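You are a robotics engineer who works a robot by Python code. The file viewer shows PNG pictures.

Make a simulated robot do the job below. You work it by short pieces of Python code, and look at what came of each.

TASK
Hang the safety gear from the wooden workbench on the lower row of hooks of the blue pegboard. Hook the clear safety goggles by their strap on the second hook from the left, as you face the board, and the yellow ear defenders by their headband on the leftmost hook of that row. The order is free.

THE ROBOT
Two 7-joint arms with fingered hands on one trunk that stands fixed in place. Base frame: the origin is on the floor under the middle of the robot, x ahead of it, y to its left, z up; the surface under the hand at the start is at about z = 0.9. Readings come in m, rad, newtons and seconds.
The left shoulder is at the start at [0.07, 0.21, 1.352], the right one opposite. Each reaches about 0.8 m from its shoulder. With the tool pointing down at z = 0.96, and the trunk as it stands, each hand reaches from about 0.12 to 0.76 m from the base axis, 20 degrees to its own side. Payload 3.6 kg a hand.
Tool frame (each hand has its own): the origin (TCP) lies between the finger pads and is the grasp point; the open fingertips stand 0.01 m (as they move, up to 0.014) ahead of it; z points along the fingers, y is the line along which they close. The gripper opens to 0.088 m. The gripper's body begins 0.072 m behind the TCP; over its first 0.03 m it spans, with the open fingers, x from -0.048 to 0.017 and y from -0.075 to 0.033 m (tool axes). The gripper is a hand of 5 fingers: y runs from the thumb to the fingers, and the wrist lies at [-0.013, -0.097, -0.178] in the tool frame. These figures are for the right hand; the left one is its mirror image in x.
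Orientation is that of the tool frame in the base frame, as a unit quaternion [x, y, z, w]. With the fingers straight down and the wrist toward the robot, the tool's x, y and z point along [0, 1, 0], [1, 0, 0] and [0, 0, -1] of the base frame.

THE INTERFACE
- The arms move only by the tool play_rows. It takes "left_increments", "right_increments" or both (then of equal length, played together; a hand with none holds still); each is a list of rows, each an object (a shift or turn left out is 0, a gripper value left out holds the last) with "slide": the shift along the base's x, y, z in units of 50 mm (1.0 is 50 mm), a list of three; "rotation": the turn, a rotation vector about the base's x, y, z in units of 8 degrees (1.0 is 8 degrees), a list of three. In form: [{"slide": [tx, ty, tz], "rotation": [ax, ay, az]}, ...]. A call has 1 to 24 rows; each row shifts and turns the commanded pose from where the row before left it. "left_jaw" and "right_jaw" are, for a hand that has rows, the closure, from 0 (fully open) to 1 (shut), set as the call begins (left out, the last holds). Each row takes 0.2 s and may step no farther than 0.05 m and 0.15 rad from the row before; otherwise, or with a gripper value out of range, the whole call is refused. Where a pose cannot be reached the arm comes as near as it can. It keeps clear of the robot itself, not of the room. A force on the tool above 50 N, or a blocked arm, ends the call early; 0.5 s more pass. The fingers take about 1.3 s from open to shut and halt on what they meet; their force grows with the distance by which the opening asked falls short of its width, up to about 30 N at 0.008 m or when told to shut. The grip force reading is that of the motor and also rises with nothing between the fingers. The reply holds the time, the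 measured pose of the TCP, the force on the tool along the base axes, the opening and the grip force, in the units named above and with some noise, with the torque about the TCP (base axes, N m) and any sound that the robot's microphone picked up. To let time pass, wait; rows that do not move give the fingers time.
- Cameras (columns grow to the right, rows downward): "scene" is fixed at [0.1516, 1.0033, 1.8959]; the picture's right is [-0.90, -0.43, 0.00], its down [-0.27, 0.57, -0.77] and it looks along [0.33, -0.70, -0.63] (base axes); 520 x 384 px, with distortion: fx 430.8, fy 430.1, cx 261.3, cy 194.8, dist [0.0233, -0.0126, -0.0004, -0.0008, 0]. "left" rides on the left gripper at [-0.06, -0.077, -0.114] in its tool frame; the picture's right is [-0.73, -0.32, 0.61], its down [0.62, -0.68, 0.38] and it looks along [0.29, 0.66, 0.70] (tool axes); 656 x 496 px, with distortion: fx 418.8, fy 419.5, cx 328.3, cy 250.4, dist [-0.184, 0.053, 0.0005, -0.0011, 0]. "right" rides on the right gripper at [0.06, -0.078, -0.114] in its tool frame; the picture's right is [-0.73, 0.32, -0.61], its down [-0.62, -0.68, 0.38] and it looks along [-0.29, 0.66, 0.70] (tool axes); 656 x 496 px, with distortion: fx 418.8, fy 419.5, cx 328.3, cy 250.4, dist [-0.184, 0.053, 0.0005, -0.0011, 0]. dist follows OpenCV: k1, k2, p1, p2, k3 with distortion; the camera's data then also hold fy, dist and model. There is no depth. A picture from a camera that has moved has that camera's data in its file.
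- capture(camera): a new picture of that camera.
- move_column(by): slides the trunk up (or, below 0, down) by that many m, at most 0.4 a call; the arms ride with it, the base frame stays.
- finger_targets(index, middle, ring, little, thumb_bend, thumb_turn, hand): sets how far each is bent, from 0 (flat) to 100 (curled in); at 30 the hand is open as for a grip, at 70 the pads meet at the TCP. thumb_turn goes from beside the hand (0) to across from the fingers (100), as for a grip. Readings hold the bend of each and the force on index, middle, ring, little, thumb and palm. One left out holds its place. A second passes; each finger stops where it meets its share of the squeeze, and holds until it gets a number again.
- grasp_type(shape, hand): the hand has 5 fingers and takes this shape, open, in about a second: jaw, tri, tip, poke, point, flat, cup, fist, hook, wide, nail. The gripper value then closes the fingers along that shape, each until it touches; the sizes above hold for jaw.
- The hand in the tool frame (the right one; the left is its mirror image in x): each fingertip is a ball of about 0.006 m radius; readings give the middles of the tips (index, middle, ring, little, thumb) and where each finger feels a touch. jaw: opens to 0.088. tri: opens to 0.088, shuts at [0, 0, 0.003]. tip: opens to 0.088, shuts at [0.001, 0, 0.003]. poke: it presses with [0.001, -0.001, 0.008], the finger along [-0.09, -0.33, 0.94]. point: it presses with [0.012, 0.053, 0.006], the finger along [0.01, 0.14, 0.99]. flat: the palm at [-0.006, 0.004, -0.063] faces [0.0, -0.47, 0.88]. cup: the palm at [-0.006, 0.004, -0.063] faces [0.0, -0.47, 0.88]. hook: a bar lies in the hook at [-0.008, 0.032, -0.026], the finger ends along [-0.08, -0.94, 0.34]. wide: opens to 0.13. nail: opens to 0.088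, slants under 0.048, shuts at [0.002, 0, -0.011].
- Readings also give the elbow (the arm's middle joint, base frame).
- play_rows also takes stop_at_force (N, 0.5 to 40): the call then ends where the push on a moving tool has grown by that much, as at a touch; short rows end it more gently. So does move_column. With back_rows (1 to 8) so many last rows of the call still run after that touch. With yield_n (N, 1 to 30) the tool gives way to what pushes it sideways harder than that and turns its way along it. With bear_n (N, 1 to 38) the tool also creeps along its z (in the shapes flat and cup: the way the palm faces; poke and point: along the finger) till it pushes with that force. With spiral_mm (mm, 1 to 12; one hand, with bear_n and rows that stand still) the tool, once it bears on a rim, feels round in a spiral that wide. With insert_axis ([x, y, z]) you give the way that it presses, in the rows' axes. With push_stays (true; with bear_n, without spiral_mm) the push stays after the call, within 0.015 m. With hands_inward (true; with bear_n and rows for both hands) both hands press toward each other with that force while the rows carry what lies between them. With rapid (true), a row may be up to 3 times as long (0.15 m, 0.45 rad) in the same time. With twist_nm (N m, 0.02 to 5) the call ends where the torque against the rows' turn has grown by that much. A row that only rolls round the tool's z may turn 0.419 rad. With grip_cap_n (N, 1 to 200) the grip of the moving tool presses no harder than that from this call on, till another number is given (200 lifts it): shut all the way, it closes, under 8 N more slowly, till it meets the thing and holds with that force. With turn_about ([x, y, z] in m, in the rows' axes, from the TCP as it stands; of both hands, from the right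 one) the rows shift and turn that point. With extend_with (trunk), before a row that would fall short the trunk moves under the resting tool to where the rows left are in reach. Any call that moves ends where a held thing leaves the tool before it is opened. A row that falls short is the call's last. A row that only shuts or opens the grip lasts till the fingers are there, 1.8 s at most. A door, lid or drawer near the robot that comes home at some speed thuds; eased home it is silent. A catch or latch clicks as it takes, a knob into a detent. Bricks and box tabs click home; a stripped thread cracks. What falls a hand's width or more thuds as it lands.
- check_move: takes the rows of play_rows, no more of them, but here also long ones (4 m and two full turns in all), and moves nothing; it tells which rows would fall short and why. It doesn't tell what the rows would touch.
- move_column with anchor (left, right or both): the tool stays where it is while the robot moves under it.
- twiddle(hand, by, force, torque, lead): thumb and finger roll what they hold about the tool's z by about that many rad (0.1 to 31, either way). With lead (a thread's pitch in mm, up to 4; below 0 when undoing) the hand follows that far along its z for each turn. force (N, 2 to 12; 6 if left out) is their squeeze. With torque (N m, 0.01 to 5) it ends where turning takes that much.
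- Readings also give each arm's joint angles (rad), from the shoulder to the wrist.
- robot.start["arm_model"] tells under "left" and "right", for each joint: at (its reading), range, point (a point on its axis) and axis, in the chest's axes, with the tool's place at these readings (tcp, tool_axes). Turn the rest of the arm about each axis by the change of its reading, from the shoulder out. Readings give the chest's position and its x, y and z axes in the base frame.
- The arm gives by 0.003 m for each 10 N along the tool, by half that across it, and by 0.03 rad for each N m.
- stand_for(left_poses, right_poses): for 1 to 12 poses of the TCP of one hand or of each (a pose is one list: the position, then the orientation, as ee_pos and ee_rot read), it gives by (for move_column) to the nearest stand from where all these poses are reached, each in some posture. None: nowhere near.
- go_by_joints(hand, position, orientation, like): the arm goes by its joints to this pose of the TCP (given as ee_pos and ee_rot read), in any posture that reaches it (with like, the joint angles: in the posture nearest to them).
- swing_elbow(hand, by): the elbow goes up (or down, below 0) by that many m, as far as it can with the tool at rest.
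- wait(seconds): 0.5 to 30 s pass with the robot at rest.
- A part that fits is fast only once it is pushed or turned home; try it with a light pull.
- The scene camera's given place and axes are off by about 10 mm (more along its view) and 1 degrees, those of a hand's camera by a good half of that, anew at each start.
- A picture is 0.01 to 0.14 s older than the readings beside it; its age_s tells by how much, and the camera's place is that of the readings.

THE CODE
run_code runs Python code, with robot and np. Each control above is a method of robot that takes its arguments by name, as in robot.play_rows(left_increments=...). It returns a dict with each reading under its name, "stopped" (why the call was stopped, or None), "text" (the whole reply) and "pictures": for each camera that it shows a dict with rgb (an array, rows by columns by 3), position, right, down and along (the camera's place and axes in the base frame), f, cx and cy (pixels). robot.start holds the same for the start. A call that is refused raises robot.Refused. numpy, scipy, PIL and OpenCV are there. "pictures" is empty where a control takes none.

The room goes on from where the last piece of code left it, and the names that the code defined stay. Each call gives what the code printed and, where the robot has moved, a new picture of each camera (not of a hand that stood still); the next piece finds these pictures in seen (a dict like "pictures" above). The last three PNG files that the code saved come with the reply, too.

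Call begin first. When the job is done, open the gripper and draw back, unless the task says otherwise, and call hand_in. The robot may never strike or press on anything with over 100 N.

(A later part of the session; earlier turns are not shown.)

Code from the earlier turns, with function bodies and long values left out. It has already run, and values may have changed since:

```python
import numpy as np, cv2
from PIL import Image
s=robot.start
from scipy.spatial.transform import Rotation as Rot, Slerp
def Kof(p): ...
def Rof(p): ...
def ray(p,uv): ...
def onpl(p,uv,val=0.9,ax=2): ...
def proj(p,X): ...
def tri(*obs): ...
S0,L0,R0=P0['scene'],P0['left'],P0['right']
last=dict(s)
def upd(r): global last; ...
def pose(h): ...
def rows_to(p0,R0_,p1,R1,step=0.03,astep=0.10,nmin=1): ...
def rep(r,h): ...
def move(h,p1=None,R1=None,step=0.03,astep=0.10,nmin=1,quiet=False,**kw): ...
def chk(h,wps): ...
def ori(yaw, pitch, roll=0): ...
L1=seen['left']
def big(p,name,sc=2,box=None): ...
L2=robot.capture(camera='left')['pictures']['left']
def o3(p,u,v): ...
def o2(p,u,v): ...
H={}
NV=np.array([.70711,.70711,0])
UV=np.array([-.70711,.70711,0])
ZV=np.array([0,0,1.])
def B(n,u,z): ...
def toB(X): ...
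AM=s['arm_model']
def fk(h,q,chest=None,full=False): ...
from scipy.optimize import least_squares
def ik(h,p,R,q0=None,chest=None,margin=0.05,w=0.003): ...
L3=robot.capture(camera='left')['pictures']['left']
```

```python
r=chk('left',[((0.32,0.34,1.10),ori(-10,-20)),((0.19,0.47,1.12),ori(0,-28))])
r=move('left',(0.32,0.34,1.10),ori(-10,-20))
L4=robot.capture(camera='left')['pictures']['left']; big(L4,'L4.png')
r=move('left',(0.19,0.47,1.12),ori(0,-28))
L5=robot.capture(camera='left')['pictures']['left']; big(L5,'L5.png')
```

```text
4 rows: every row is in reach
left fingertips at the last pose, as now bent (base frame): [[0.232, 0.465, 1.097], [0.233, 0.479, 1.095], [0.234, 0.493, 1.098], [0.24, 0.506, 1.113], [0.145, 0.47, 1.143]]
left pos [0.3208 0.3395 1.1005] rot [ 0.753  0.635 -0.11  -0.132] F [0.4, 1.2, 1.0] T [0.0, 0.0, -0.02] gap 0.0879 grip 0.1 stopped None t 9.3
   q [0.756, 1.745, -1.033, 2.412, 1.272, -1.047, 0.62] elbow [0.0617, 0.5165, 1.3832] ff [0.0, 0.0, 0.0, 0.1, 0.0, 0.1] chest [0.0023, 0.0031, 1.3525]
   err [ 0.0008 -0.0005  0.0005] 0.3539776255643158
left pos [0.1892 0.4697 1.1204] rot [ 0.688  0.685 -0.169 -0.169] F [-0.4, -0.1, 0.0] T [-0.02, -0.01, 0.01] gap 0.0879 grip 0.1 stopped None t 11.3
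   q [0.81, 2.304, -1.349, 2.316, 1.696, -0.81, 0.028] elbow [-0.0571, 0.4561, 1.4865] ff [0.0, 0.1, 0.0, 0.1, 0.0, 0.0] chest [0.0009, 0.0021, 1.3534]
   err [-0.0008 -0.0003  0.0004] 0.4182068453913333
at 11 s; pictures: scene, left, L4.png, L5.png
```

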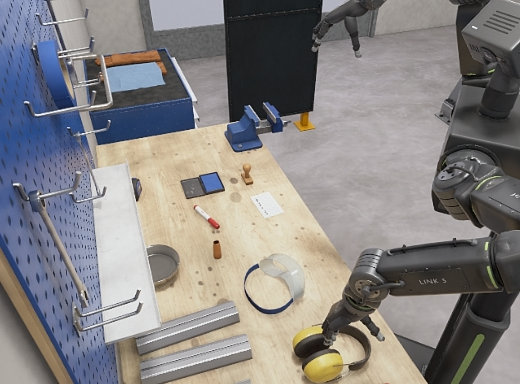

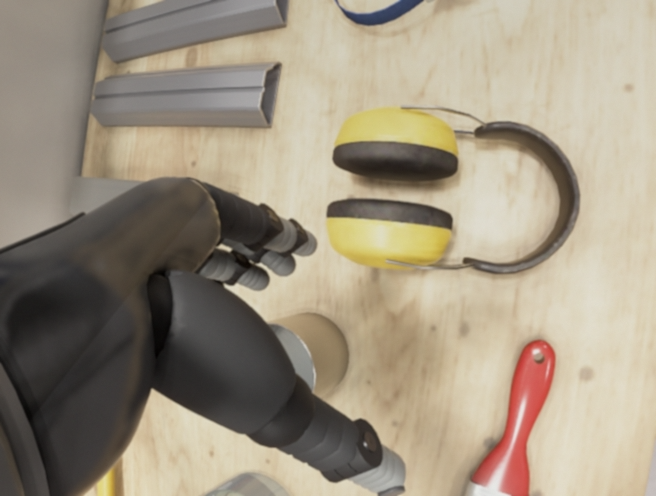

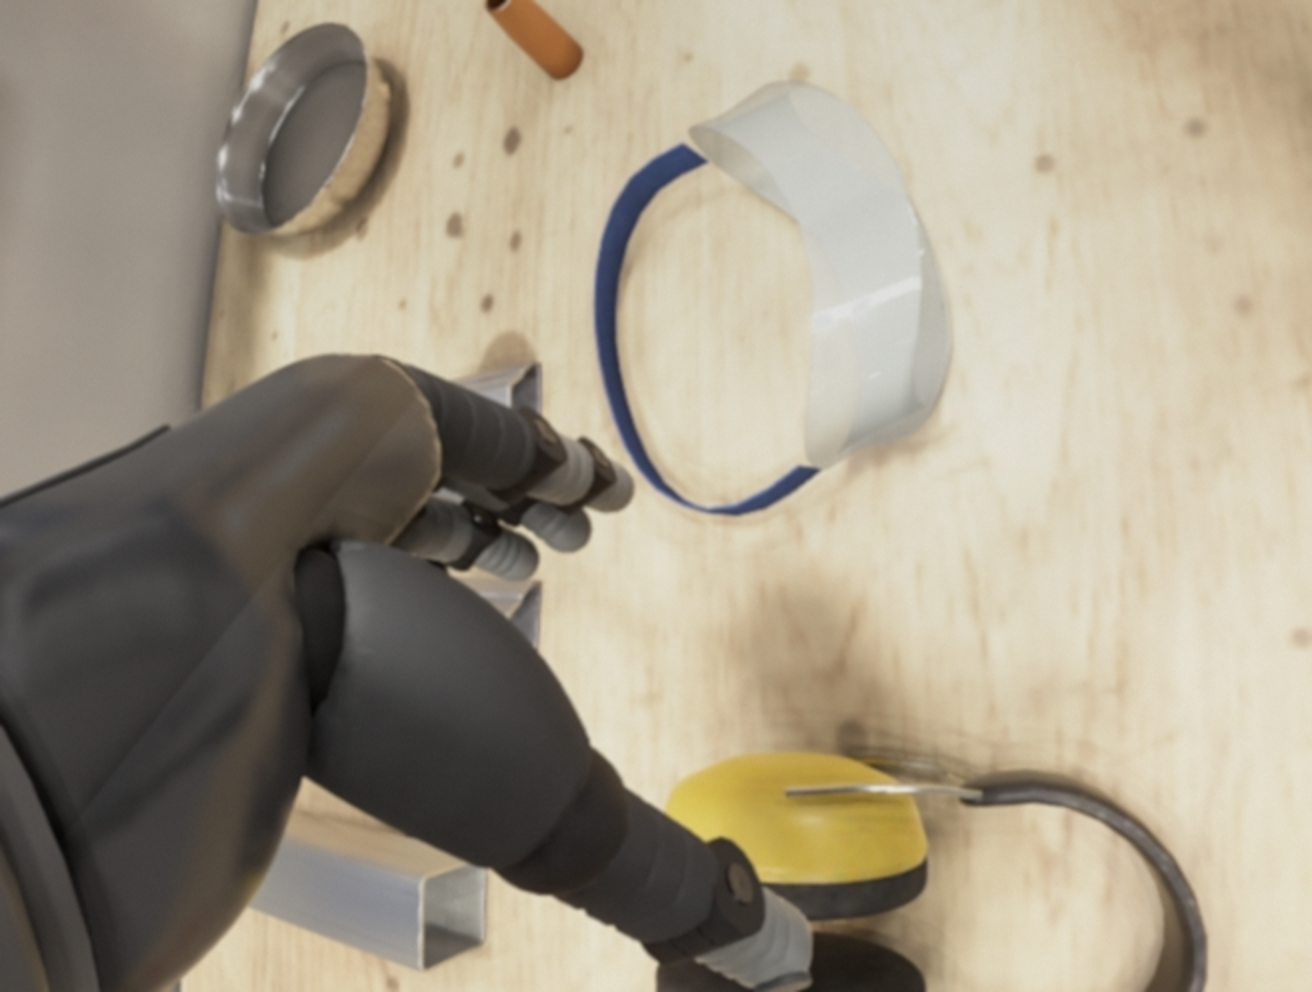

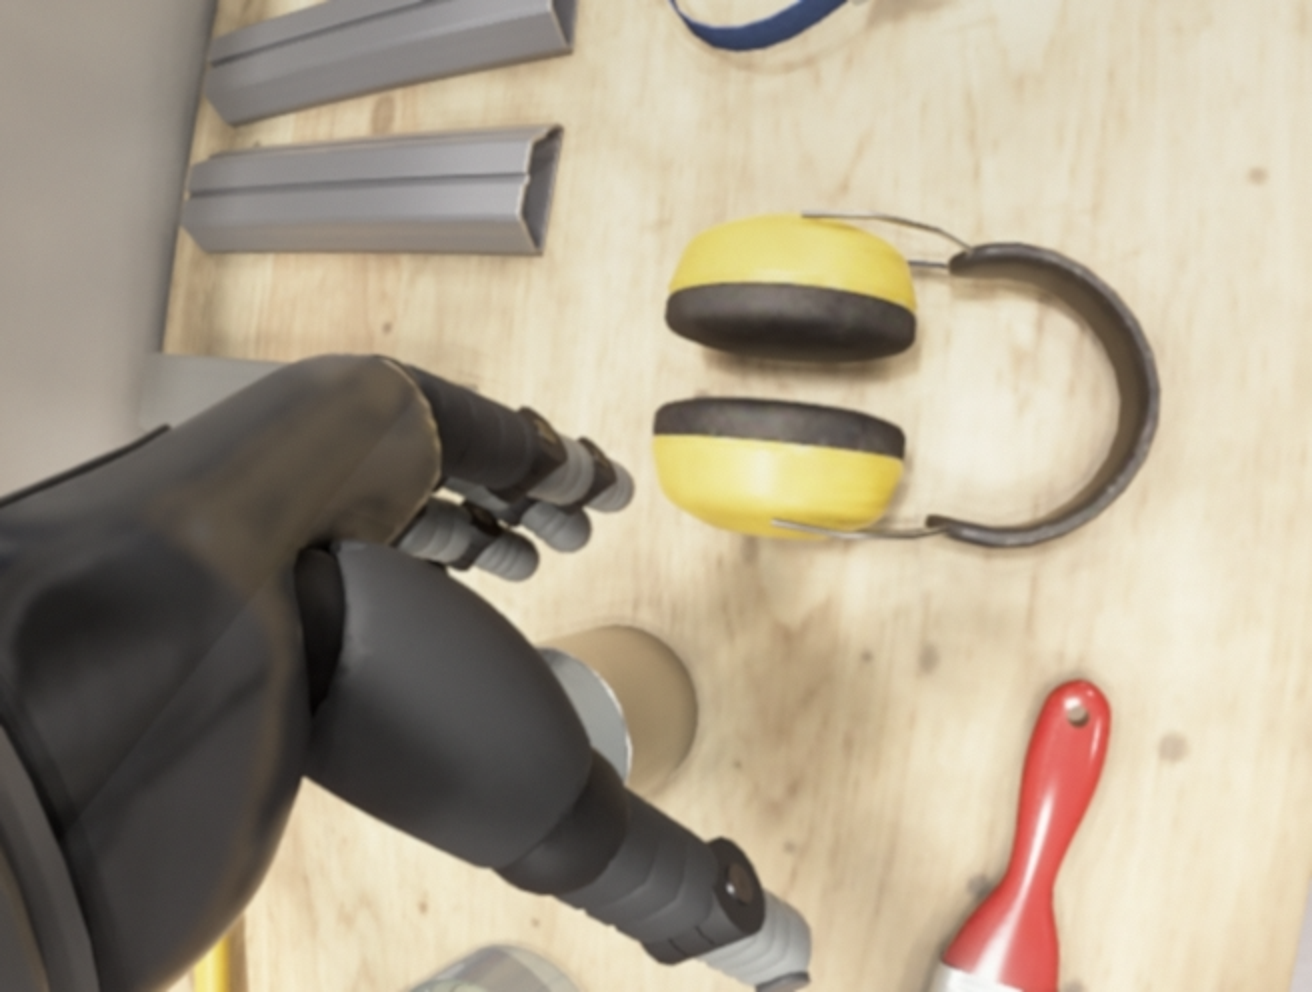

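```python
def show(n,*obs):
    X,e=tri(*obs); H[n]=X; print(n,X,'B',toB(X),'res',e*1000); return X
show('wireR_end',o2(L3,1093,592),o2(L4,788,793),o2(L5,803,214))
show('wireL_end',o2(L3,1047,890),o2(L5,775,522))
show('bandR_end',o2(L3,1222,622),o2(L4,970,796),o2(L5,960,256))
show('bandL_end',o2(L3,1180,870),o2(L5,930,520))
show('strapL_top',o2(L3,1112,320),o2(L4,798,466),o3(S0,877,895))
show('strapR_top',o2(L3,1017,20),o2(L4,683,144),o3(S0,773,791))
show('strapR_bot',o2(L3,1026,42),o2(L4,706,161),o3(S0,777,803))
show('knot',o2(L3,763,146),o2(L4,487,302),o3(S0,644,884),o2(L0,980,558))
show('knot2',o2(L3,731,69),o2(L4,454,225),o3(S0,601,849),o2(L0,964,506))
show('knot3',o2(L3,798,91),o2(L4,515,241),o3(S0,653,853),o2(L0,1004,500))
def ortho(p,z,nr,ur,res=0.0005):
    ns=np.arange(nr[1],nr[0],-res); us=np.arange(ur[1],ur[0],-res)
    Ug,Ng=np.meshgrid(us,ns); X=Ng[...,None]*NV+Ug[...,None]*UV+z*ZV
    uv=proj(p,X.reshape(-1,3)).reshape(*Ng.shape,2).astype(np.float32)
    im=cv2.remap(p['rgb'],uv[...,0],uv[...,1],cv2.INTER_CUBIC)
    for n in np.arange(np.ceil(nr[0]/.05)*.05,nr[1],.05):
        y=int((nr[1]-n)/res); cv2.line(im,(0,y),(im.shape[1],y),(0,160,0),1); cv2.putText(im,'n%.2f'%n,(2,y-2),0,.4,(200,0,0),1)
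    for u in np.arange(np.ceil(ur[0]/.05)*.05,ur[1],.05):
        x=int((ur[1]-u)/res); cv2.line(im,(x,0),(x,im.shape[0]),(0,160,0),1); cv2.putText(im,'u%.2f'%u,(x+2,12),0,.4,(200,0,0),1)
    return im
Image.fromarray(np.vstack([np.hstack([ortho(p,0.94,(0.38,0.64),(-0.2,0.05)) for p in (L3,L4)]),np.hstack([ortho(p,0.94,(0.38,0.64),(-0.2,0.05)) for p in (S0,L0)])])).save('og.png')
Image.fromarray(np.vstack([np.hstack([ortho(p,0.94,(0.30,0.60),(0.0,0.28)) for p in (L3,L5)]),np.hstack([ortho(p,0.94,(0.30,0.60),(0.0,0.28)) for p in (S0,L4)])])).save('oe.png')
big(S0,'sg.png',8,(235,240,385,384))
```

```text
wireR_end [0.301  0.3897 0.9646] B [0.4884 0.0627 0.9646] res [1.0006 0.4276 0.7024]
wireL_end [0.2207 0.4693 0.9606] B [0.4879 0.1758 0.9606] res [0.6451 0.6451]
bandR_end [0.2603 0.3547 0.927 ] B [0.4348 0.0668 0.927 ] res [1.3344 1.0188 0.7565]
bandL_end [0.1891 0.4281 0.9158] B [0.4365 0.169  0.9158] res [0.81 0.81]
strapL_top [0.3845 0.3112 0.9399] B [ 0.492  -0.0518  0.9399] res [2.2322 1.2093 3.0099]
strapR_top [0.5246 0.2385 0.9362] B [ 0.5396 -0.2023  0.9362] res [2.2389 2.6124 3.1877]
strapR_bot [0.5216 0.2368 0.9192] B [ 0.5363 -0.2014  0.9192] res [1.7391 2.095  2.4547]
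knot [0.6014 0.3622 0.8924] B [ 0.6814 -0.1692  0.8924] res [1.2107 1.9823 3.6956 1.1876]
knot2 [0.6603 0.3434 0.8916] B [ 0.7098 -0.2241  0.8916] res [1.0153 2.5045 4.4051 2.1103]
knot3 [0.6246 0.3197 0.8838] B [ 0.6677 -0.2156  0.8838] res [ 6.4746 10.69    4.624  17.6807]
at 11 s; pictures: og.png, oe.png, sg.png
```

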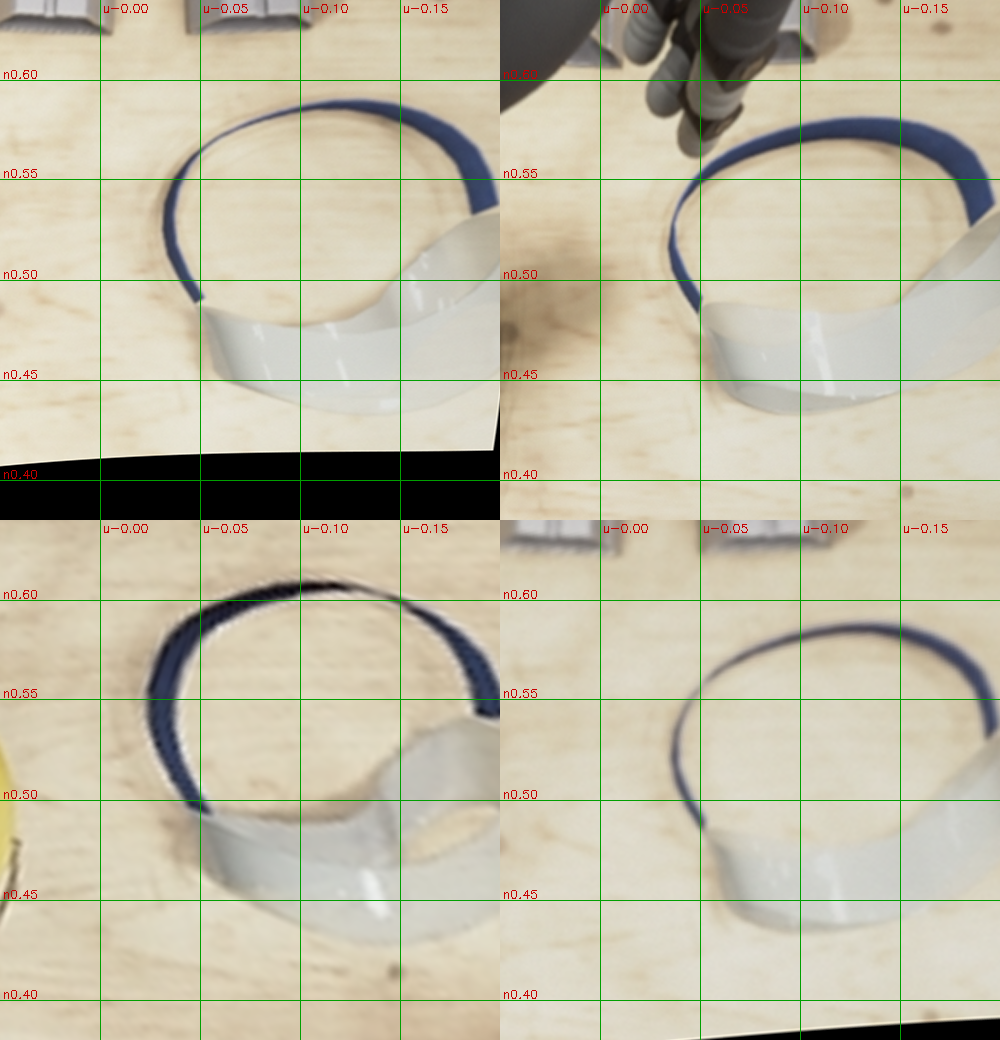

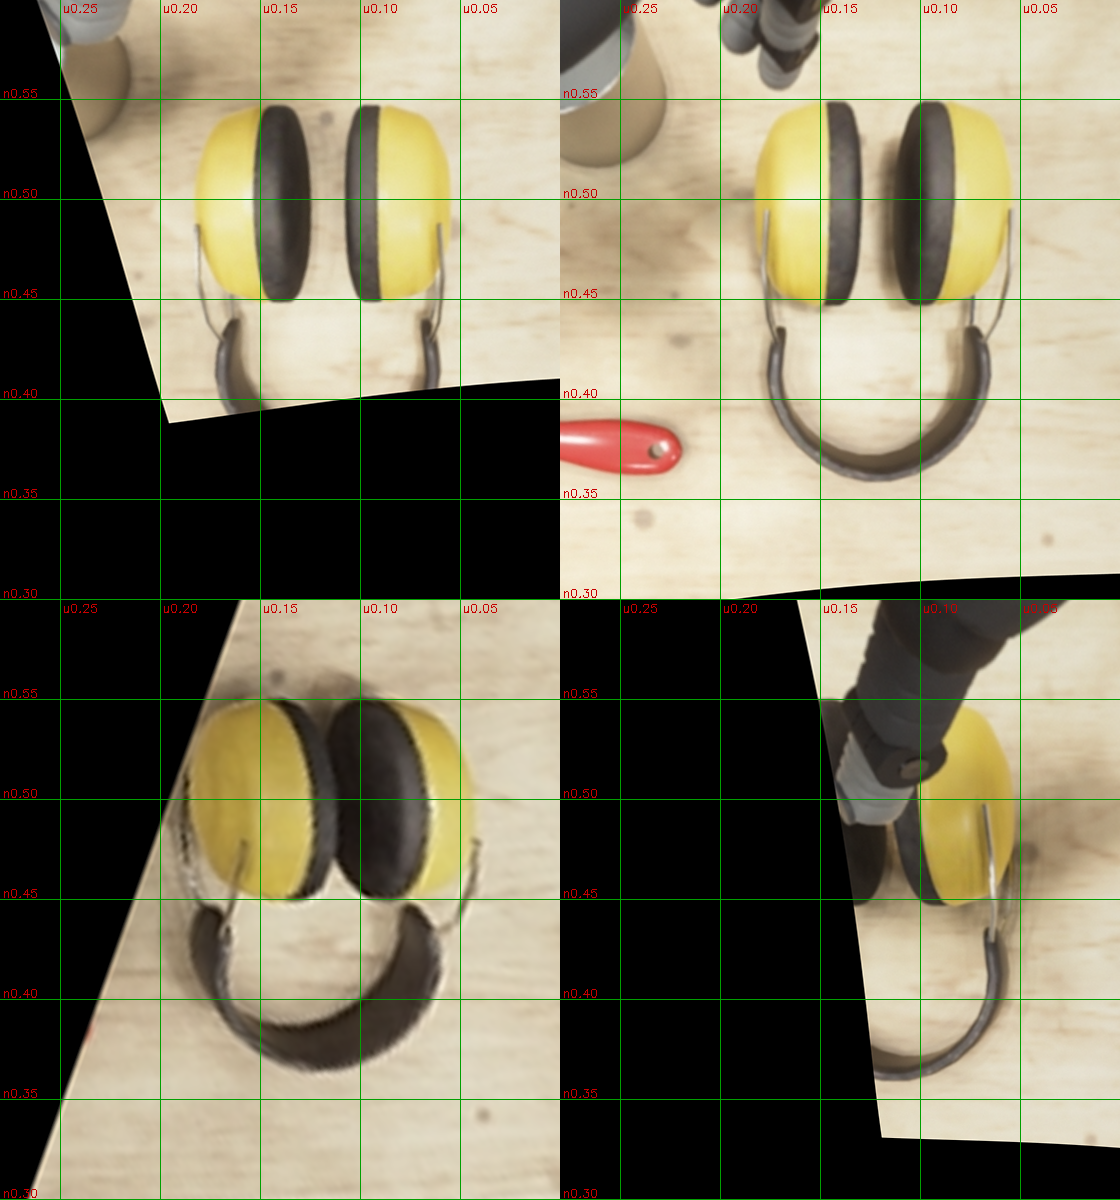

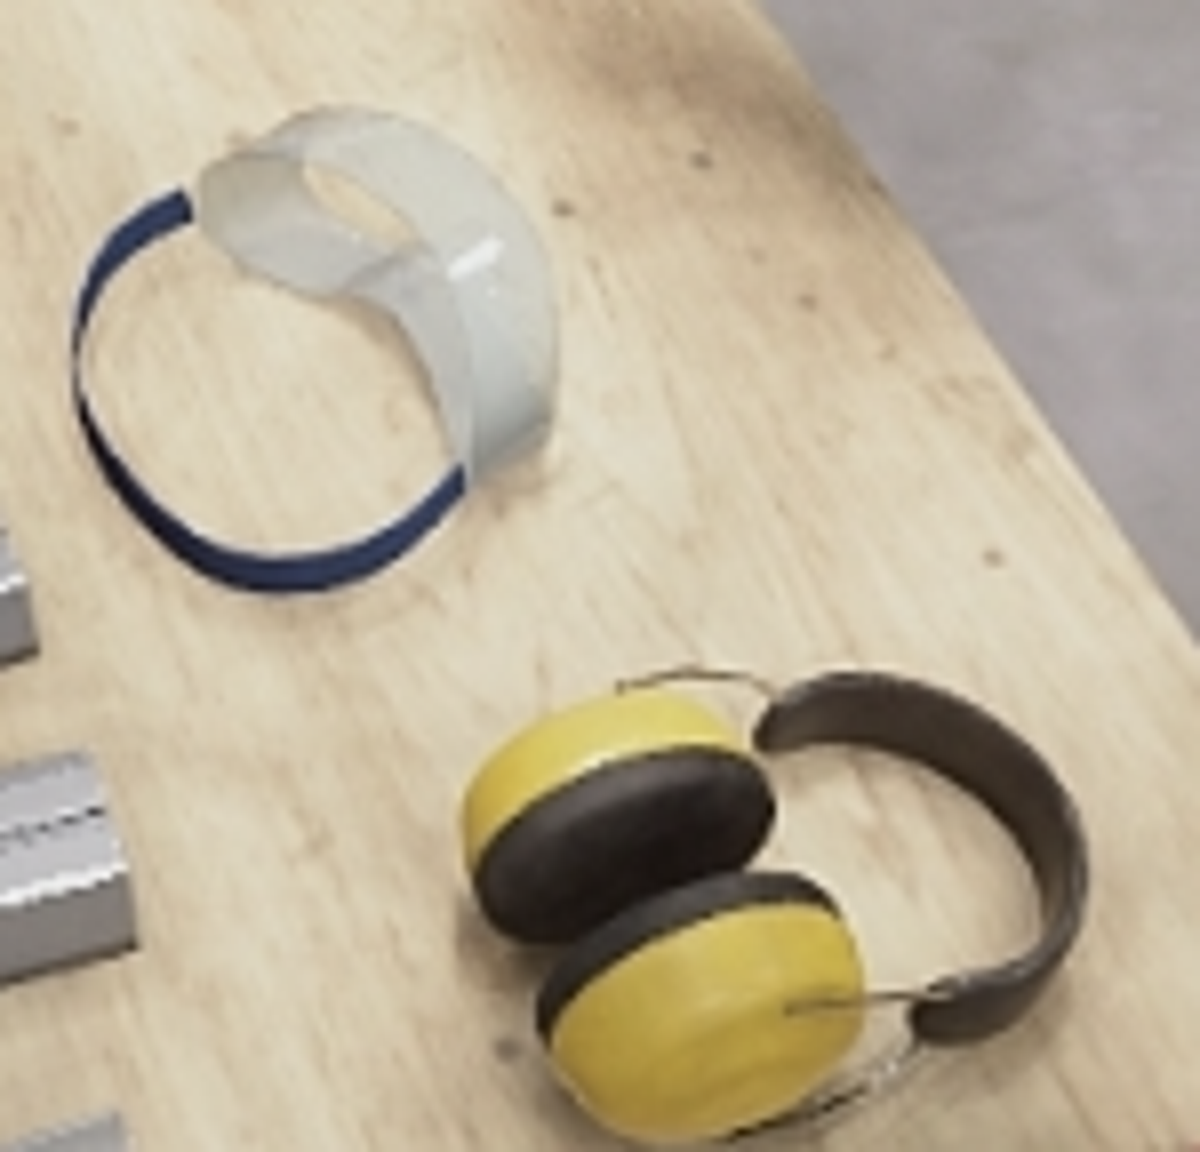

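```python
def orthoB(p,n,ur=(-0.55,0.35),zr=(1.1,1.75),res=0.001):
    zs=np.arange(zr[1],zr[0],-res); us=np.arange(ur[1],ur[0],-res)
    Ug,Zg=np.meshgrid(us,zs); X=n*NV+Ug[...,None]*UV+Zg[...,None]*ZV
    Xf=X.reshape(-1,3); c=(Xf-p['position'])@Rof(p)
    uv=proj(p,Xf); uv[(c[:,2]<0.05)|(np.hypot(c[:,0],c[:,1])>1.4*c[:,2])]=-10
    uv=uv.reshape(*Ug.shape,2).astype(np.float32)
    return cv2.remap(p['rgb'],uv[...,0],uv[...,1],cv2.INTER_CUBIC)
Image.fromarray(np.vstack([np.hstack([orthoB(p,0.931) for p in (L1,L2)]),np.hstack([orthoB(p,0.931) for p in (L0,S0)])])).save('ob.png')
```

```text
at 11 s; pictures: ob.png
```

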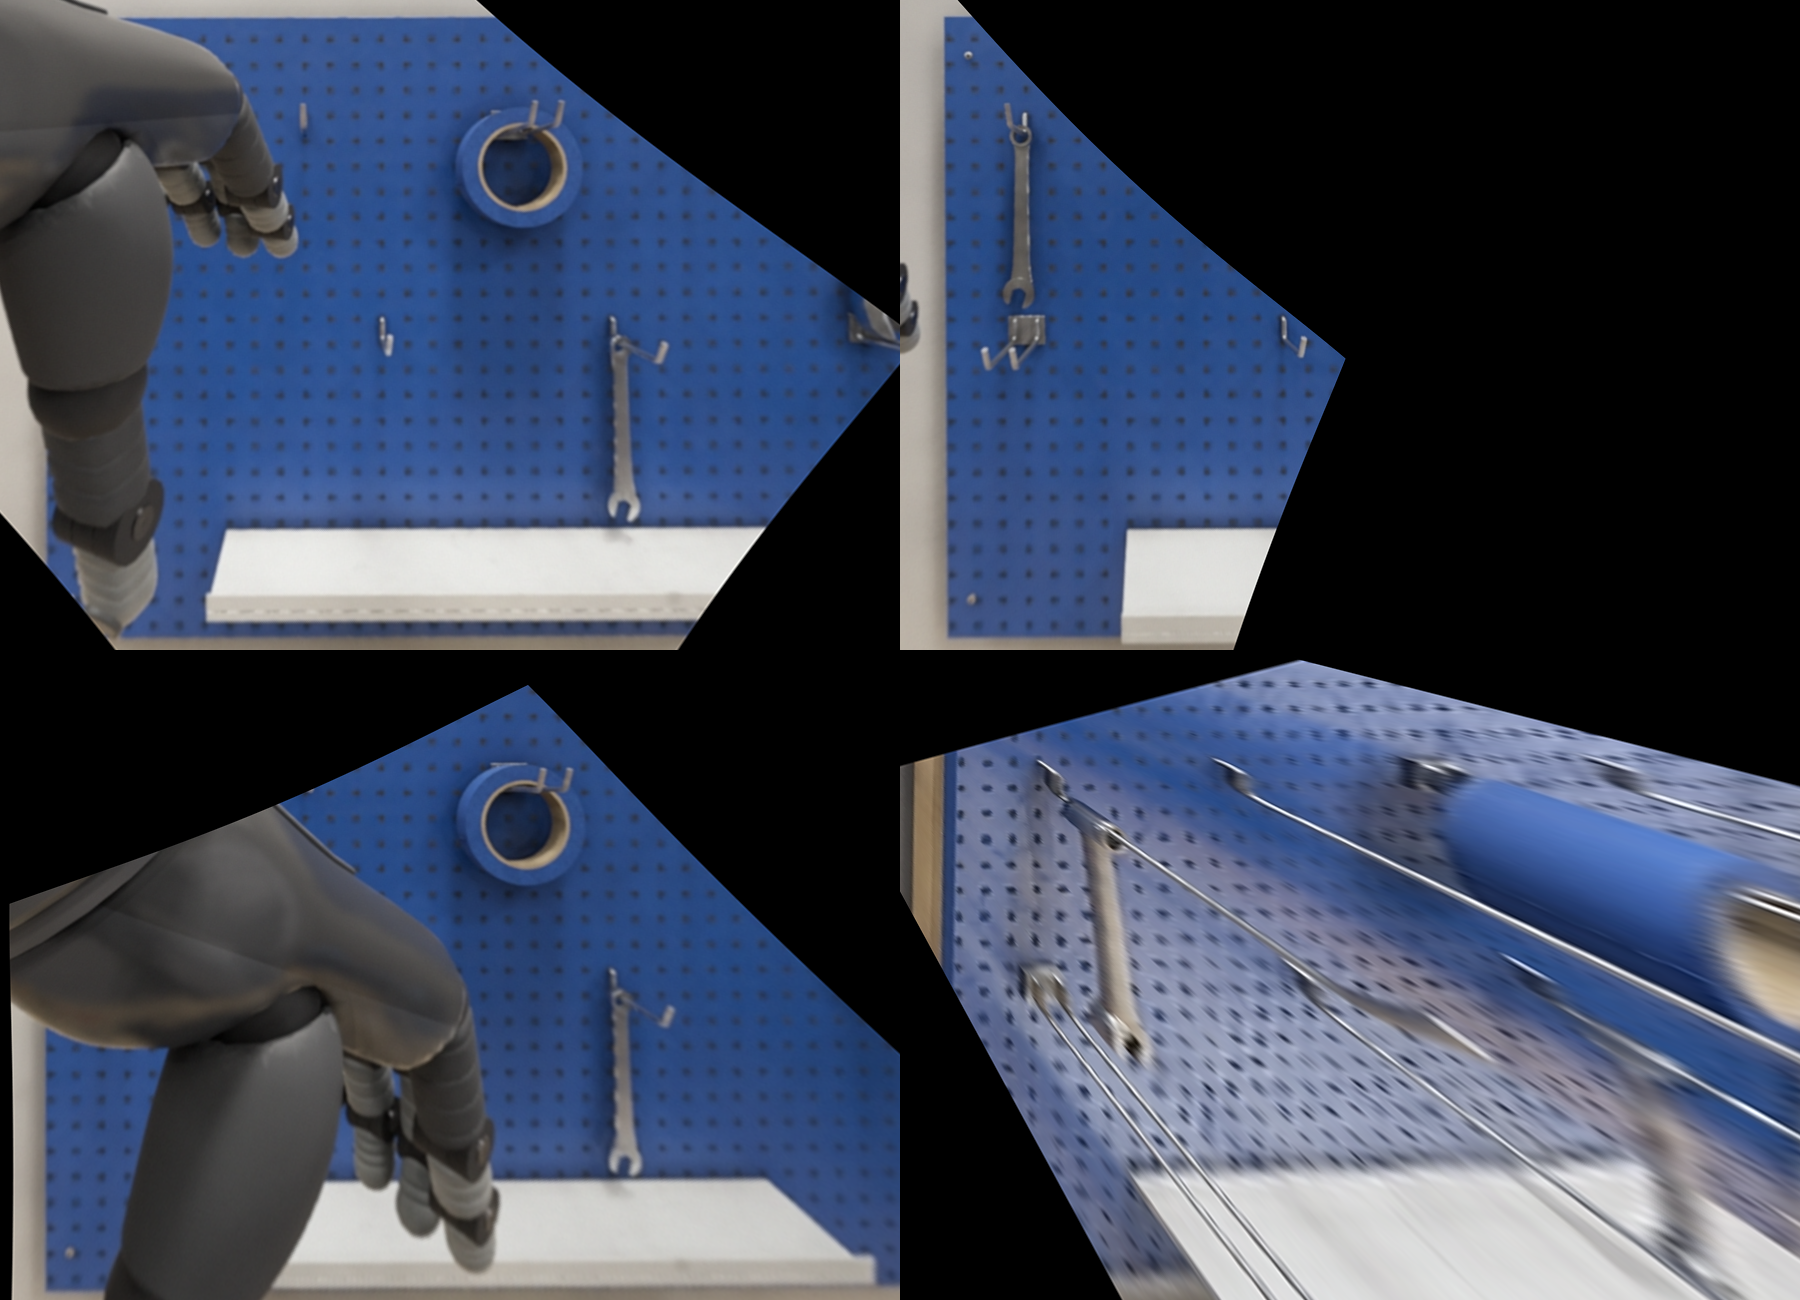

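```python
OBS=dict(
 dR_tip=[o3(S0,418,872),o2(L2,760,398)], dR_bend=[o3(S0,410,903),o2(L2,785,414)], dR_root=[o3(S0,243,945),o2(L2,780,355)],
 dL_tip=[o3(S0,423,910),o2(L2,724,426)], dL_bend=[o3(S0,415,938),o2(L2,749,441)], dL_root=[o3(S0,243,985),o2(L2,749,381)],
 s_tip=[o3(S0,315,562),o2(L2,1213,22),o2(L1,825,476)], s_bend=[o3(S0,305,590),o2(L2,1222,60),o2(L1,841,497)], s_root=[o3(S0,225,603),o2(L2,1175,52),o2(L1,820,487)],
 s_top=[o3(S0,212,580),o2(L2,1156,18),o2(L1,802,466)],
 w_tip=[o3(S0,328,362),o2(L1,1104,216),o2(L0,502,151)],
 shelfLB=[o3(S0,316,1030),o2(L2,1092,490),o2(L1,831,818)],
 up_tip=[o3(S0,236,517),o2(L2,427,72)],up2_tip=[o3(S0,283,275),o2(L1,486,311)],
 tapeR=[o3(S0,279,112),o2(L1,777,35),o2(L0,176,46)],
 shelfR=[o3(S0,381,483),o2(L0,733,157),(R0,(203,39))],
 nozzle=[o3(S0,650,727),o2(L0,1032,402),(R0,(99,234))],
 wireR=[o2(L3,1093,592),o2(L4,788,793),o2(L5,803,214),(S0,(235+620/8-.5,240+688/8-.5))],
 wireL=[o2(L3,1047,890),o2(L5,775,522),(S0,(235+786/8-.5,240+1007/8-.5))],
 knot=[o2(L3,763,146),o2(L4,487,302),o3(S0,644,884),o2(L0,980,558)],
 knot2=[o2(L3,731,69),o2(L4,454,225),o3(S0,601,849),o2(L0,964,506)],
 knot3=[o2(L3,798,91),o2(L4,515,241),o3(S0,653,853)],
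 knot4=[o2(L4,512,140),o3(S0,630,806),o2(L0,1008,467)],
 knot5=[o2(L4,1045,162),(S0,(235+563/8-.5,240+208/8-.5)),(R0,(50,383))],
 knot6=[o2(L4,1195,127),(S0,(235+700/8-.5,240+160/8-.5))],
 knot7=[o2(L5,1257,175),(S0,(235+992/8-.5,240+557/8-.5))],
 stain=[o3(S0,702,541),o2(L0,1229,131),(R0,(275,310))],
 stain2=[o3(S0,707,591),o2(L0,1205,206),(R0,(233,305))],
 padc=[o3(S0,673,571),o2(L0,1180,95),(R0,(293,284))],
 padc2=[o3(S0,558,596),o2(L0,1051,190),(R0,(236,230))],
)
def camid(p): return 0 if p['rgb'].shape[0]==384 else (2 if p is R0 else 1)
def corr(p,x):
    q=dict(p); R=Rof(p); q['position']=p['position']+R@x[:3]; R2=R@Rot.from_rotvec(x[3:6]).as_matrix()
    q['right'],q['down'],q['along']=R2.T; return q
names=list(OBS); X0=np.array([tri(*OBS[n])[0] for n in names])
views=[L0,L1,L2,L3,L4,L5,R0]
def vi(p): 
    for i,v in enumerate(views):
        if v is p: return i
    return -1
def resid(x,verbose=False):
    C=x[:18].reshape(3,6); V=x[18:18+42].reshape(7,6); X=x[60:].reshape(-1,3); out=[]
    cache={}
    for i,n in enumerate(names):
        for p,uv in OBS[n]:
            if id(p) not in cache: cache[id(p)]=corr(p,C[camid(p)]+(V[vi(p)] if vi(p)>=0 else 0))
            e=proj(cache[id(p)],X[i])[0]-uv; out.append(e/0.7)
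            if verbose and np.linalg.norm(e)>1.5: print(n,vi(p),e)
    out.append((C/np.array([[.007,.007,.012,.012,.012,.012],[.004,.004,.006,.007,.007,.007],[.004,.004,.006,.007,.007,.007]])).ravel())
    out.append((V/np.array([.0006]*3+[.002]*3)).ravel())
    return np.concatenate(out)
sol=least_squares(resid,np.r_[np.zeros(60),X0.ravel()],loss='soft_l1',x_scale=0.01,max_nfev=30)
resid(sol.x,True); CAL=sol.x[:18].reshape(3,6); print(CAL)
for n,X in zip(names,sol.x[60:].reshape(-1,3)): H[n]=X; print(n,toB(X))
```

```text
shelfR -1 [-0.3042 -1.5229]
knot5 -1 [-5.0158  4.2437]
knot5 6 [-0.4948 10.8789]
padc -1 [ -7.4153 -17.3611]
[[-0.0015  0.0099  0.002   0.0057  0.0045  0.006 ]
 [-0.003  -0.0011 -0.002   0.0022  0.0002  0.0049]
 [ 0.0012 -0.0007 -0.0034  0.0026  0.003  -0.004 ]]
dR_tip [0.8469 0.2133 1.4364]
dR_bend [0.854  0.2125 1.4189]
dR_root [0.9229 0.212  1.4191]
dL_tip [0.8473 0.2352 1.4365]
dL_bend [0.8538 0.2343 1.4196]
dL_root [0.923  0.2341 1.4191]
s_tip [ 0.8712 -0.0323  1.4368]
s_bend [ 0.8811 -0.0321  1.4171]
s_root [ 0.9241 -0.0315  1.4172]
s_top [ 0.9263 -0.0324  1.4353]
w_tip [ 0.8446 -0.2602  1.4375]
shelfLB [0.9285 0.1238 1.224 ]
up_tip [0.8703 0.2229 1.6386]
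up2_tip [0.8449 0.0435 1.6393]
tapeR [ 0.8341 -0.169   1.6396]
shelfR [ 0.8308 -0.4144  1.2379]
nozzle [ 0.6314 -0.3055  0.9581]
wireR [0.4902 0.0618 0.9682]
wireL [0.4901 0.1743 0.9673]
knot [ 0.6808 -0.1682  0.8967]
knot2 [ 0.7079 -0.222   0.8975]
knot3 [ 0.663  -0.2009  0.8973]
knot4 [ 0.6683 -0.2657  0.8975]
knot5 [ 0.3931 -0.2106  0.8419]
knot6 [ 0.3329 -0.1863  0.8925]
knot7 [0.3182 0.0129 0.8892]
stain [ 0.47   -0.6616  0.8995]
stain2 [ 0.4933 -0.5637  0.8988]
padc [ 0.5206 -0.722   0.906 ]
padc2 [ 0.6624 -0.6154  0.8985]
at 11 s; pictures: none, as the robot has not moved
```

```python
del OBS['knot5'],OBS['padc']
names=list(OBS); X0=np.array([tri(*OBS[n])[0] for n in names])
sol=least_squares(resid,np.r_[np.zeros(60),X0.ravel()],loss='soft_l1',x_scale=0.01,max_nfev=30)
resid(sol.x,True); CAL=sol.x[:18].reshape(3,6); VC=sol.x[18:60].reshape(7,6); print(CAL)
for n,X in zip(names,sol.x[60:].reshape(-1,3)): H[n]=X; print(n,toB(X))
cS0=corr(S0,CAL[0]); cL=[corr(v,CAL[1]+VC[i]) for i,v in enumerate(views[:6])]; cR0=corr(R0,CAL[2]+VC[6])
def cap(c):
    p=robot.capture(camera=c)['pictures'][c]; return corr(p,CAL[{'scene':0,'left':1,'right':2}[c]])
from scipy.ndimage import map_coordinates
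def samp(p,img,X):
    uv=proj(p,X); return map_coordinates(img,[uv[:,1],uv[:,0]],order=1,cval=np.nan)
def blue(p):
    a=p['rgb'].astype(float); return np.clip((190-a[...,0])/130,0,1)*((a[...,2]-a[...,0])>-25)
ns=np.arange(0.47,0.62,0.001);us=np.arange(-0.22,-0.01,0.001);zs=np.arange(0.89,0.96,0.001)
G=np.stack(np.meshgrid(ns,us,zs,indexing='ij'),-1); X=(G[...,0:1]*NV+G[...,1:2]*UV+G[...,2:3]*ZV).reshape(-1,3)
sc=np.nanmin([samp(p,blue(p),X) for p in (cS0,cL[0],cL[3],cL[4])],0)
pts=G.reshape(-1,3)[sc>0.4]; print(len(pts))
import matplotlib; matplotlib.use('Agg'); import matplotlib.pyplot as plt
fig,ax=plt.subplots(1,2,figsize=(14,6)); m=ax[0].scatter(-pts[:,1],pts[:,0],c=pts[:,2],s=4); plt.colorbar(m); ax[0].axis('equal'); ax[0].grid()
ax[1].scatter(np.degrees(np.arctan2(-(pts[:,1]+0.12),pts[:,0]-0.52)),pts[:,2],s=2); ax[1].grid(); plt.savefig('hull.png')
```

```text
[[-0.0042  0.0094 -0.0003  0.0073  0.0066  0.0025]
 [-0.0012 -0.0022 -0.0029  0.0024 -0.0017  0.0044]
 [-0.0006 -0.0008  0.0017  0.0037  0.0067 -0.0019]]
dR_tip [0.8484 0.2121 1.4362]
dR_bend [0.8555 0.2114 1.4186]
dR_root [0.9246 0.2111 1.4188]
dL_tip [0.8487 0.2342 1.4362]
dL_bend [0.8552 0.2333 1.4193]
dL_root [0.9247 0.2333 1.4188]
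s_tip [ 0.873  -0.0343  1.4364]
s_bend [ 0.8828 -0.034   1.4167]
s_root [ 0.9259 -0.0334  1.4169]
s_top [ 0.9282 -0.0344  1.435 ]
w_tip [ 0.8464 -0.2632  1.4372]
shelfLB [0.9296 0.1226 1.2236]
up_tip [0.8727 0.2221 1.6394]
up2_tip [0.8474 0.0419 1.64  ]
tapeR [ 0.8367 -0.1721  1.6403]
shelfR [ 0.832  -0.4182  1.2367]
nozzle [ 0.6318 -0.3091  0.9577]
wireR [0.4888 0.0607 0.9688]
wireL [0.4886 0.1731 0.9676]
knot [ 0.6801 -0.1698  0.8967]
knot2 [ 0.7074 -0.2238  0.8973]
knot3 [ 0.662  -0.2023  0.8976]
knot4 [ 0.6678 -0.2677  0.8972]
knot6 [ 0.3327 -0.1842  0.8981]
knot7 [0.3184 0.0141 0.8952]
stain [ 0.4703 -0.661   0.9039]
stain2 [ 0.4936 -0.5644  0.9023]
padc2 [ 0.6628 -0.6176  0.8999]
28890
Traceback (most recent call last):
  File "code13", line 19, in <module>
    import matplotlib; matplotlib.use('Agg'); import matplotlib.pyplot as plt
    ^^^^^^^^^^^^^^^^^
ModuleNotFoundError: No module named 'matplotlib'
at 11 s; pictures: none, as the robot has not moved
```

```python
def blue(p):
    a=p['rgb'].astype(float); return np.clip((190-a[...,0])/130,0,1)*((a[...,2]-a[...,0])>0)
sc=np.min([np.nan_to_num(samp(p,blue(p),X)) for p in (cS0,cL[0],cL[3],cL[4])],0)
pts=G.reshape(-1,3)[sc>0.25]; print(len(pts))
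ang=np.degrees(np.arctan2(-(pts[:,1]+0.12),pts[:,0]-0.52))
for a in range(-120,100,10):
    m=(ang>=a)&(ang<a+10)
    if m.sum(): print(a,m.sum(),pts[m].mean(0),pts[m][:,2].min().round(3),pts[m][:,2].max().round(3))
Image.fromarray(np.vstack([np.hstack([ortho(p,0.955,(0.40,0.62),(-0.25,0.0)) for p in (cL[3],cL[4])]),np.hstack([ortho(p,0.955,(0.40,0.62),(-0.25,0.0)) for p in (cS0,cL[0])])])).save('og.png')
```

```text
23408
-120 546 [ 0.4939 -0.0532  0.9274] 0.899 0.947
-110 2625 [ 0.5008 -0.0486  0.9295] 0.896 0.959
-100 1991 [ 0.5126 -0.0438  0.9266] 0.898 0.959
-90 1007 [ 0.5246 -0.0423  0.9212] 0.902 0.944
-80 1 [ 0.534 -0.045  0.904] 0.904 0.904
30 414 [ 0.5856 -0.171   0.927 ] 0.916 0.94
40 3172 [ 0.5788 -0.1807  0.9265] 0.903 0.953
50 5120 [ 0.5699 -0.192   0.9258] 0.896 0.958
60 5441 [ 0.5572 -0.1997  0.9261] 0.894 0.959
70 3091 [ 0.5448 -0.202   0.928 ] 0.895 0.958
at 11 s; pictures: og.png
```

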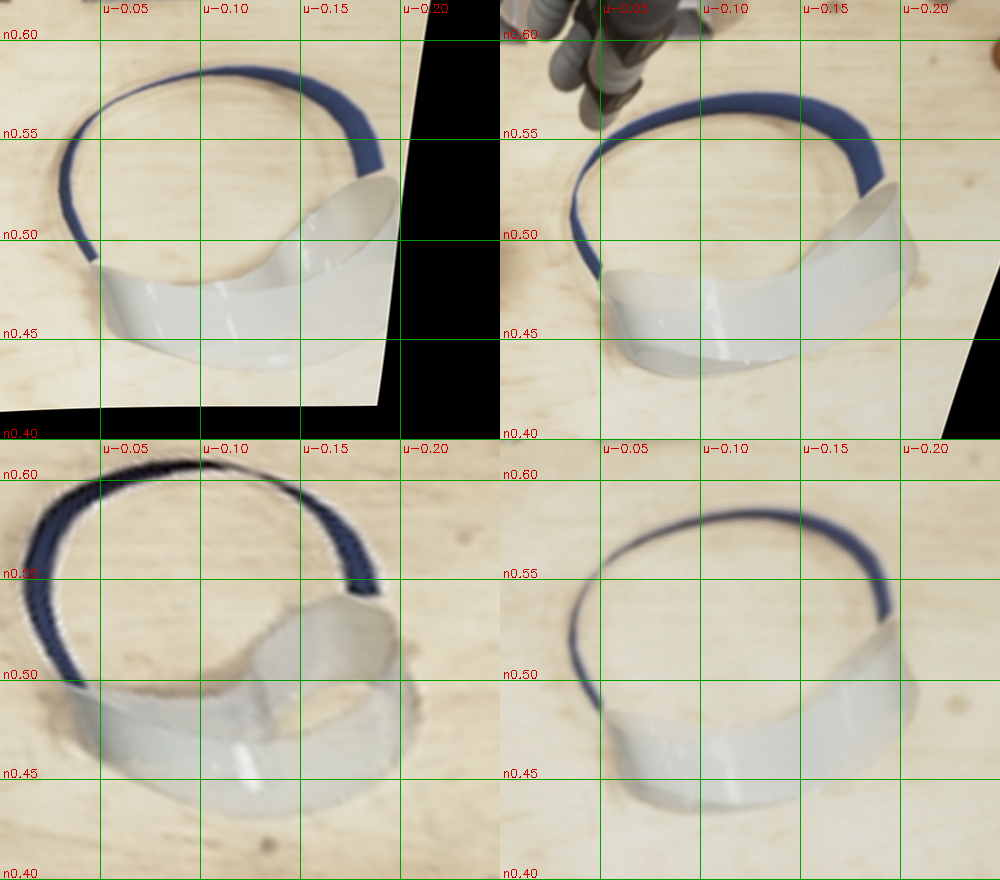

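```python
from scipy.spatial import cKDTree
def strap_px(p,Xc,rad):
    a=p['rgb'].astype(float); m=((a[...,2]-a[...,0])>-5)&(a[...,0]<135)
    yy,xx=np.nonzero(m); P=np.c_[xx,yy].astype(float)
    d,_=cKDTree(proj(p,Xc)).query(P); return P[d<rad]
th=np.radians(np.linspace(-115,115,400))
def curve(x,th=th):
    n0,u0,z0,yaw,tilt,roll,a,b,c=x
    f=np.cos(yaw)*NV+np.sin(yaw)*UV; l=-np.sin(yaw)*NV+np.cos(yaw)*UV
    s_=(a+c*np.cos(2*th))*np.cos(th); t_=(b+c*np.cos(2*th))*np.sin(th)
    return B(n0,u0,z0)+s_[:,None]*(f+tilt*ZV)+t_[:,None]*(l+roll*ZV)
x0=np.array([0.535,-0.122,0.925,0.3,0,0,0.06,0.083,0])
vs=[(cS0,5),(cL[0],6),(cL[3],12),(cL[4],14),(cL[5],14),(cR0,8)]
PX=[strap_px(p,curve(x0),r) for p,r in vs]; print([len(a) for a in PX])
def rs(x):
    C=curve(x); out=[]
    for (p,_),P in zip(vs,PX):
        if len(P)==0: continue
        uv=proj(p,C); d,i=cKDTree(uv).query(P); i=np.clip(i,1,len(uv)-2); t=uv[i+1]-uv[i-1]; t/=np.linalg.norm(t,axis=1)[:,None]
        e=(P-uv[i]); out.append((e[:,0]*t[:,1]-e[:,1]*t[:,0])/np.sqrt(len(P)))
    out.append([(x[3]-0.31)*20,x[5]*20])
    return np.concatenate(out)
so=least_squares(rs,x0,x_scale=[.01,.01,.01,.1,.1,.1,.01,.01,.01]); print(so.x); GX=so.x
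print(toB(curve(GX,np.radians(np.arange(-110,111,22.)))))
show('sLt',o2(cL[3],1112,320),o2(cL[4],798,466),(cS0,(235+461/8-.5,240+466/8-.5)))
show('sRt',o2(cL[3],1017,20),o2(cL[4],683,144),(cS0,(235+182/8-.5,240+187/8-.5)))
show('sRb',o2(cL[3],1026,42),o2(cL[4],706,161),(cS0,(235+192/8-.5,240+220/8-.5)))
ims=[]
for (p,_),P in list(zip(vs,PX))[:4]:
    uv=proj(p,curve(GX)); c=uv.mean(0); r=np.ptp(uv,axis=0).max()*0.8; k=500/(2*r)
    M=np.array([[k,0,250-k*c[0]],[0,k,250-k*c[1]]]); im=cv2.warpAffine(p['rgb'],M,(500,500),flags=cv2.INTER_CUBIC)
    for q in uv[::8]: cv2.circle(im,tuple(np.round(M@np.r_[q,1]).astype(int)),1,(255,0,0),-1)
    ims.append(im)
Image.fromarray(np.vstack([np.hstack(ims[:2]),np.hstack(ims[2:])])).save('fit.png')
```

```text
[244, 291, 1624, 2472, 865, 152]
[ 0.5331 -0.1206  0.9286  0.2981 -0.3253 -0.0135  0.0701  0.0706 -0.0096]
[[ 0.5294 -0.1985  0.9382]
 [ 0.5594 -0.1965  0.9288]
 [ 0.5836 -0.1788  0.9195]
 [ 0.5954 -0.1526  0.913 ]
 [ 0.5961 -0.1263  0.9099]
 [ 0.5909 -0.1029  0.909 ]
 [ 0.5821 -0.0806  0.9093]
 [ 0.5668 -0.0592  0.9117]
 [ 0.5422 -0.0442  0.9176]
 [ 0.5123 -0.0432  0.9267]
 [ 0.4863 -0.0584  0.9363]]
sLt [0.3848 0.31   0.9408] B [ 0.4913 -0.0529  0.9408] res [1.1178 1.0994 0.6906]
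sRt [0.5228 0.2378 0.9414] B [ 0.5378 -0.2015  0.9414] res [1.0253 0.7481 0.6906]
sRb [0.5202 0.236  0.9239] B [ 0.5347 -0.2009  0.9239] res [0.7484 0.3974 0.4692]
at 11 s; pictures: fit.png
```

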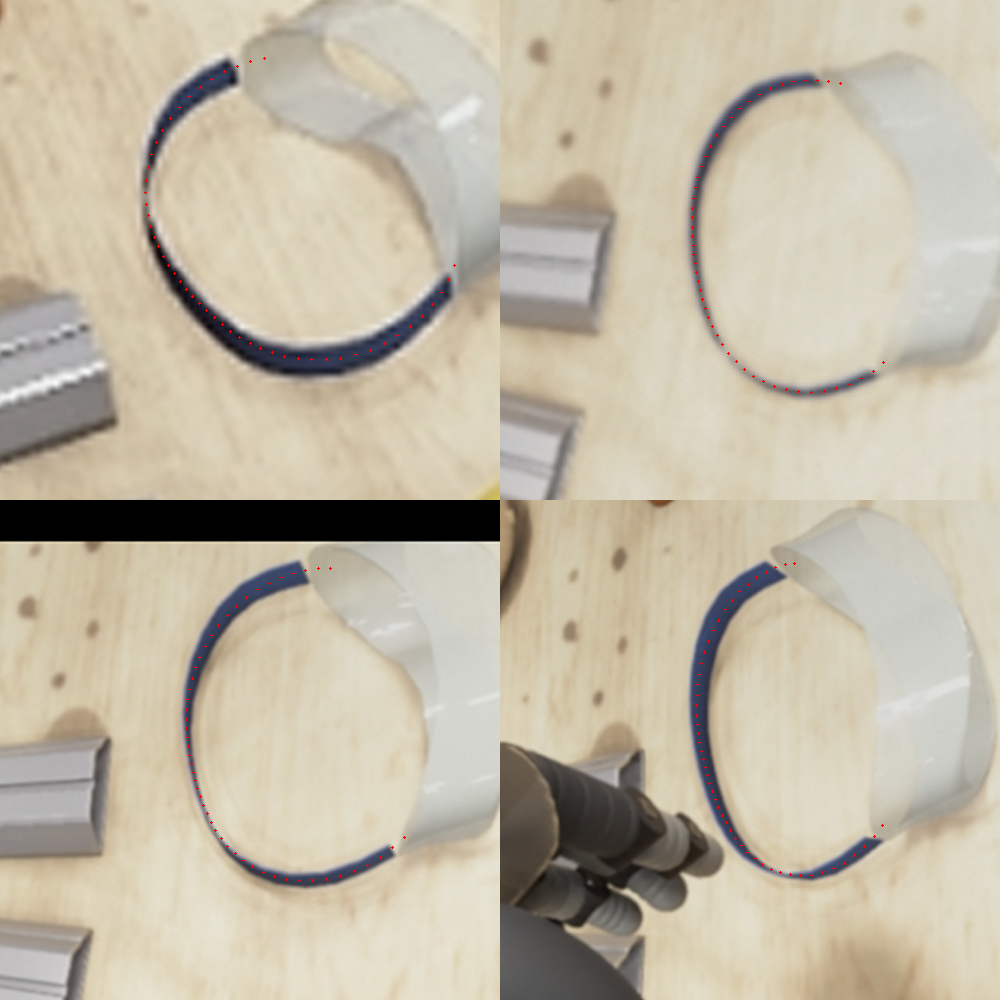

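```python
rng=np.random.default_rng(0)
def iksols(h,p,R,chest,n=40):
    rg=np.array(AM[h]['range']); out=[]
    for i in range(n):
        q,e,ea=ik(h,p,R,rng.uniform(rg[:,0],rg[:,1]),chest,w=0.0005)
        if e<1e-3 and ea<3e-3:
            out.append((min((q-rg[:,0]).min(),(rg[:,1]-q).min()),q,fk(h,q,chest,True)[2][3]))
    out.sort(key=lambda a:-a[0]); return out
def pr(name,p,R,chest,k=4):
    o=iksols('left',np.array(p),R,chest); print(name,len(o))
    for m,q,e in o[:k]: print('   %.2f'%m,q.round(2),e.round(2))
pr('gog grasp',B(0.461,-0.143,0.935),ori(62,-22),1.35)
pr('gog hang',B(0.874,-0.034,1.285),ori(45,68),1.35)
pr('ear graspU',B(0.499,0.095,0.937),ori(45,-10),1.35)
pr('ear hangU',B(0.87,0.248,1.29),ori(45,100,180),1.35)
pr('ear graspD',B(0.499,0.145,0.937),ori(225,-15),1.40)
pr('ear hangD',B(0.87,0.198,1.29),ori(45,75),1.35)
```

```text
gog grasp 15
   0.24 [ 1.42  0.84 -2.11  1.89 -2.13  1.17 -0.77] [0.29 0.42 1.3 ]
   0.20 [ 1.36  0.86 -2.03  1.89 -2.15  1.21 -0.8 ] [0.28 0.43 1.29]
   0.10 [ 1.19  0.9  -1.81  1.89 -2.22  1.31 -0.88] [0.27 0.43 1.27]
   0.10 [ 1.18  0.9  -1.8   1.89  0.93 -1.32  2.26] [0.26 0.43 1.26]
gog hang 30
   0.85 [ 0.6   0.44  0.3   1.38 -0.82 -0.43  0.87] [0.25 0.35 1.14]
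   0.82 [ 0.56  0.65  0.06  1.38 -0.83 -0.6   1.17] [0.22 0.4  1.16]
   0.81 [ 0.62  0.41  0.35  1.38 -0.8  -0.4   0.8 ] [0.25 0.34 1.14]
   0.75 [ 0.56  0.74 -0.05  1.38 -0.81 -0.66  1.28] [0.22 0.41 1.17]
ear graspU 26
   0.32 [-0.26  1.65 -0.72  2.2   0.32 -0.92  2.08] [0.09 0.52 1.35]
   0.32 [-0.01  1.63 -0.96  2.2   0.32 -0.93  2.05] [0.09 0.52 1.35]
   0.32 [ 0.09  1.63 -1.06  2.2   0.32 -0.93  2.04] [0.09 0.52 1.34]
   0.32 [ 0.14  1.63 -1.1   2.2   0.33 -0.93  2.04] [0.08 0.52 1.34]
ear hangU 33
   0.74 [ 1.07  1.75 -1.17  1.38  0.92 -0.57 -2.27] [0.05 0.52 1.37]
   0.69 [ 1.28  1.74 -1.33  1.38  0.91 -0.6  -2.31] [0.05 0.52 1.36]
   0.65 [ 0.63  1.8  -0.87  1.37 -2.21  0.48  1.01] [0.06 0.51 1.4 ]
   0.64 [ 0.39  1.86 -0.75  1.37 -2.22  0.41  1.13] [0.06 0.51 1.42]
ear graspD 27
   0.50 [ 1.05  1.47 -1.96  1.69 -1.35  0.91  0.81] [0.11 0.51 1.36]
   0.50 [ 1.01  1.47 -1.91  1.69  1.78 -0.91 -2.33] [0.11 0.51 1.36]
   0.46 [ 0.63  1.48 -1.5   1.69  1.75 -0.95 -2.32] [0.11 0.51 1.36]
   0.46 [ 0.59  1.48 -1.45  1.69 -1.4   0.95  0.82] [0.1  0.51 1.36]
ear hangD 23
   1.14 [ 0.16  0.76  0.7   1.37 -0.67 -0.08  1.12] [0.13 0.44 1.15]
   1.13 [ 0.2   0.73  0.73  1.37 -0.13 -0.06  0.52] [0.13 0.43 1.14]
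   1.11 [ 0.22  0.71  0.75  1.37  0.3  -0.06  0.06] [0.14 0.42 1.14]
   1.11 [ 0.22  0.71  0.75  1.37  0.34 -0.07  0.02] [0.14 0.42 1.14]
at 11 s; pictures: none, as the robot has not moved
```

```python
print(toB(cL[5]['position']), toB(onpl(cL[5],(697/2,708/2),0.899)), toB(onpl(cL[5],(620/2,626/2),0.899)))
for z in (0.96,0.98,1.0,1.02): print(z,toB(onpl(cL[5],(631/2,745/2),z)))
pE=B(0.499,0.145,0.937)
wps=[(B(0.50,0.17,1.13),ori(-45,-12)),(B(0.50,0.145,1.12),ori(-135,-12)),(pE,ori(-135,-12)),(B(0.50,0.145,1.12),ori(-135,-12)),(B(0.52,0.145,1.15),ori(-45,-12))]
r=chk('left',wps)
```

```text
[0.4113 0.1653 1.2599] [0.5333 0.2643 0.899 ] [0.5762 0.2328 0.899 ]
0.96 [0.5383 0.2679 0.96  ]
0.98 [0.5299 0.261  0.98  ]
1.0 [0.5214 0.2542 1.    ]
1.02 [0.5129 0.2474 1.02  ]
19 rows: every row is in reach
left fingertips at the last pose, as now bent (base frame): [[0.295, 0.434, 1.138], [0.306, 0.444, 1.137], [0.316, 0.453, 1.14], [0.326, 0.461, 1.156], [0.23, 0.506, 1.16]]
at 11 s; pictures: scene
```

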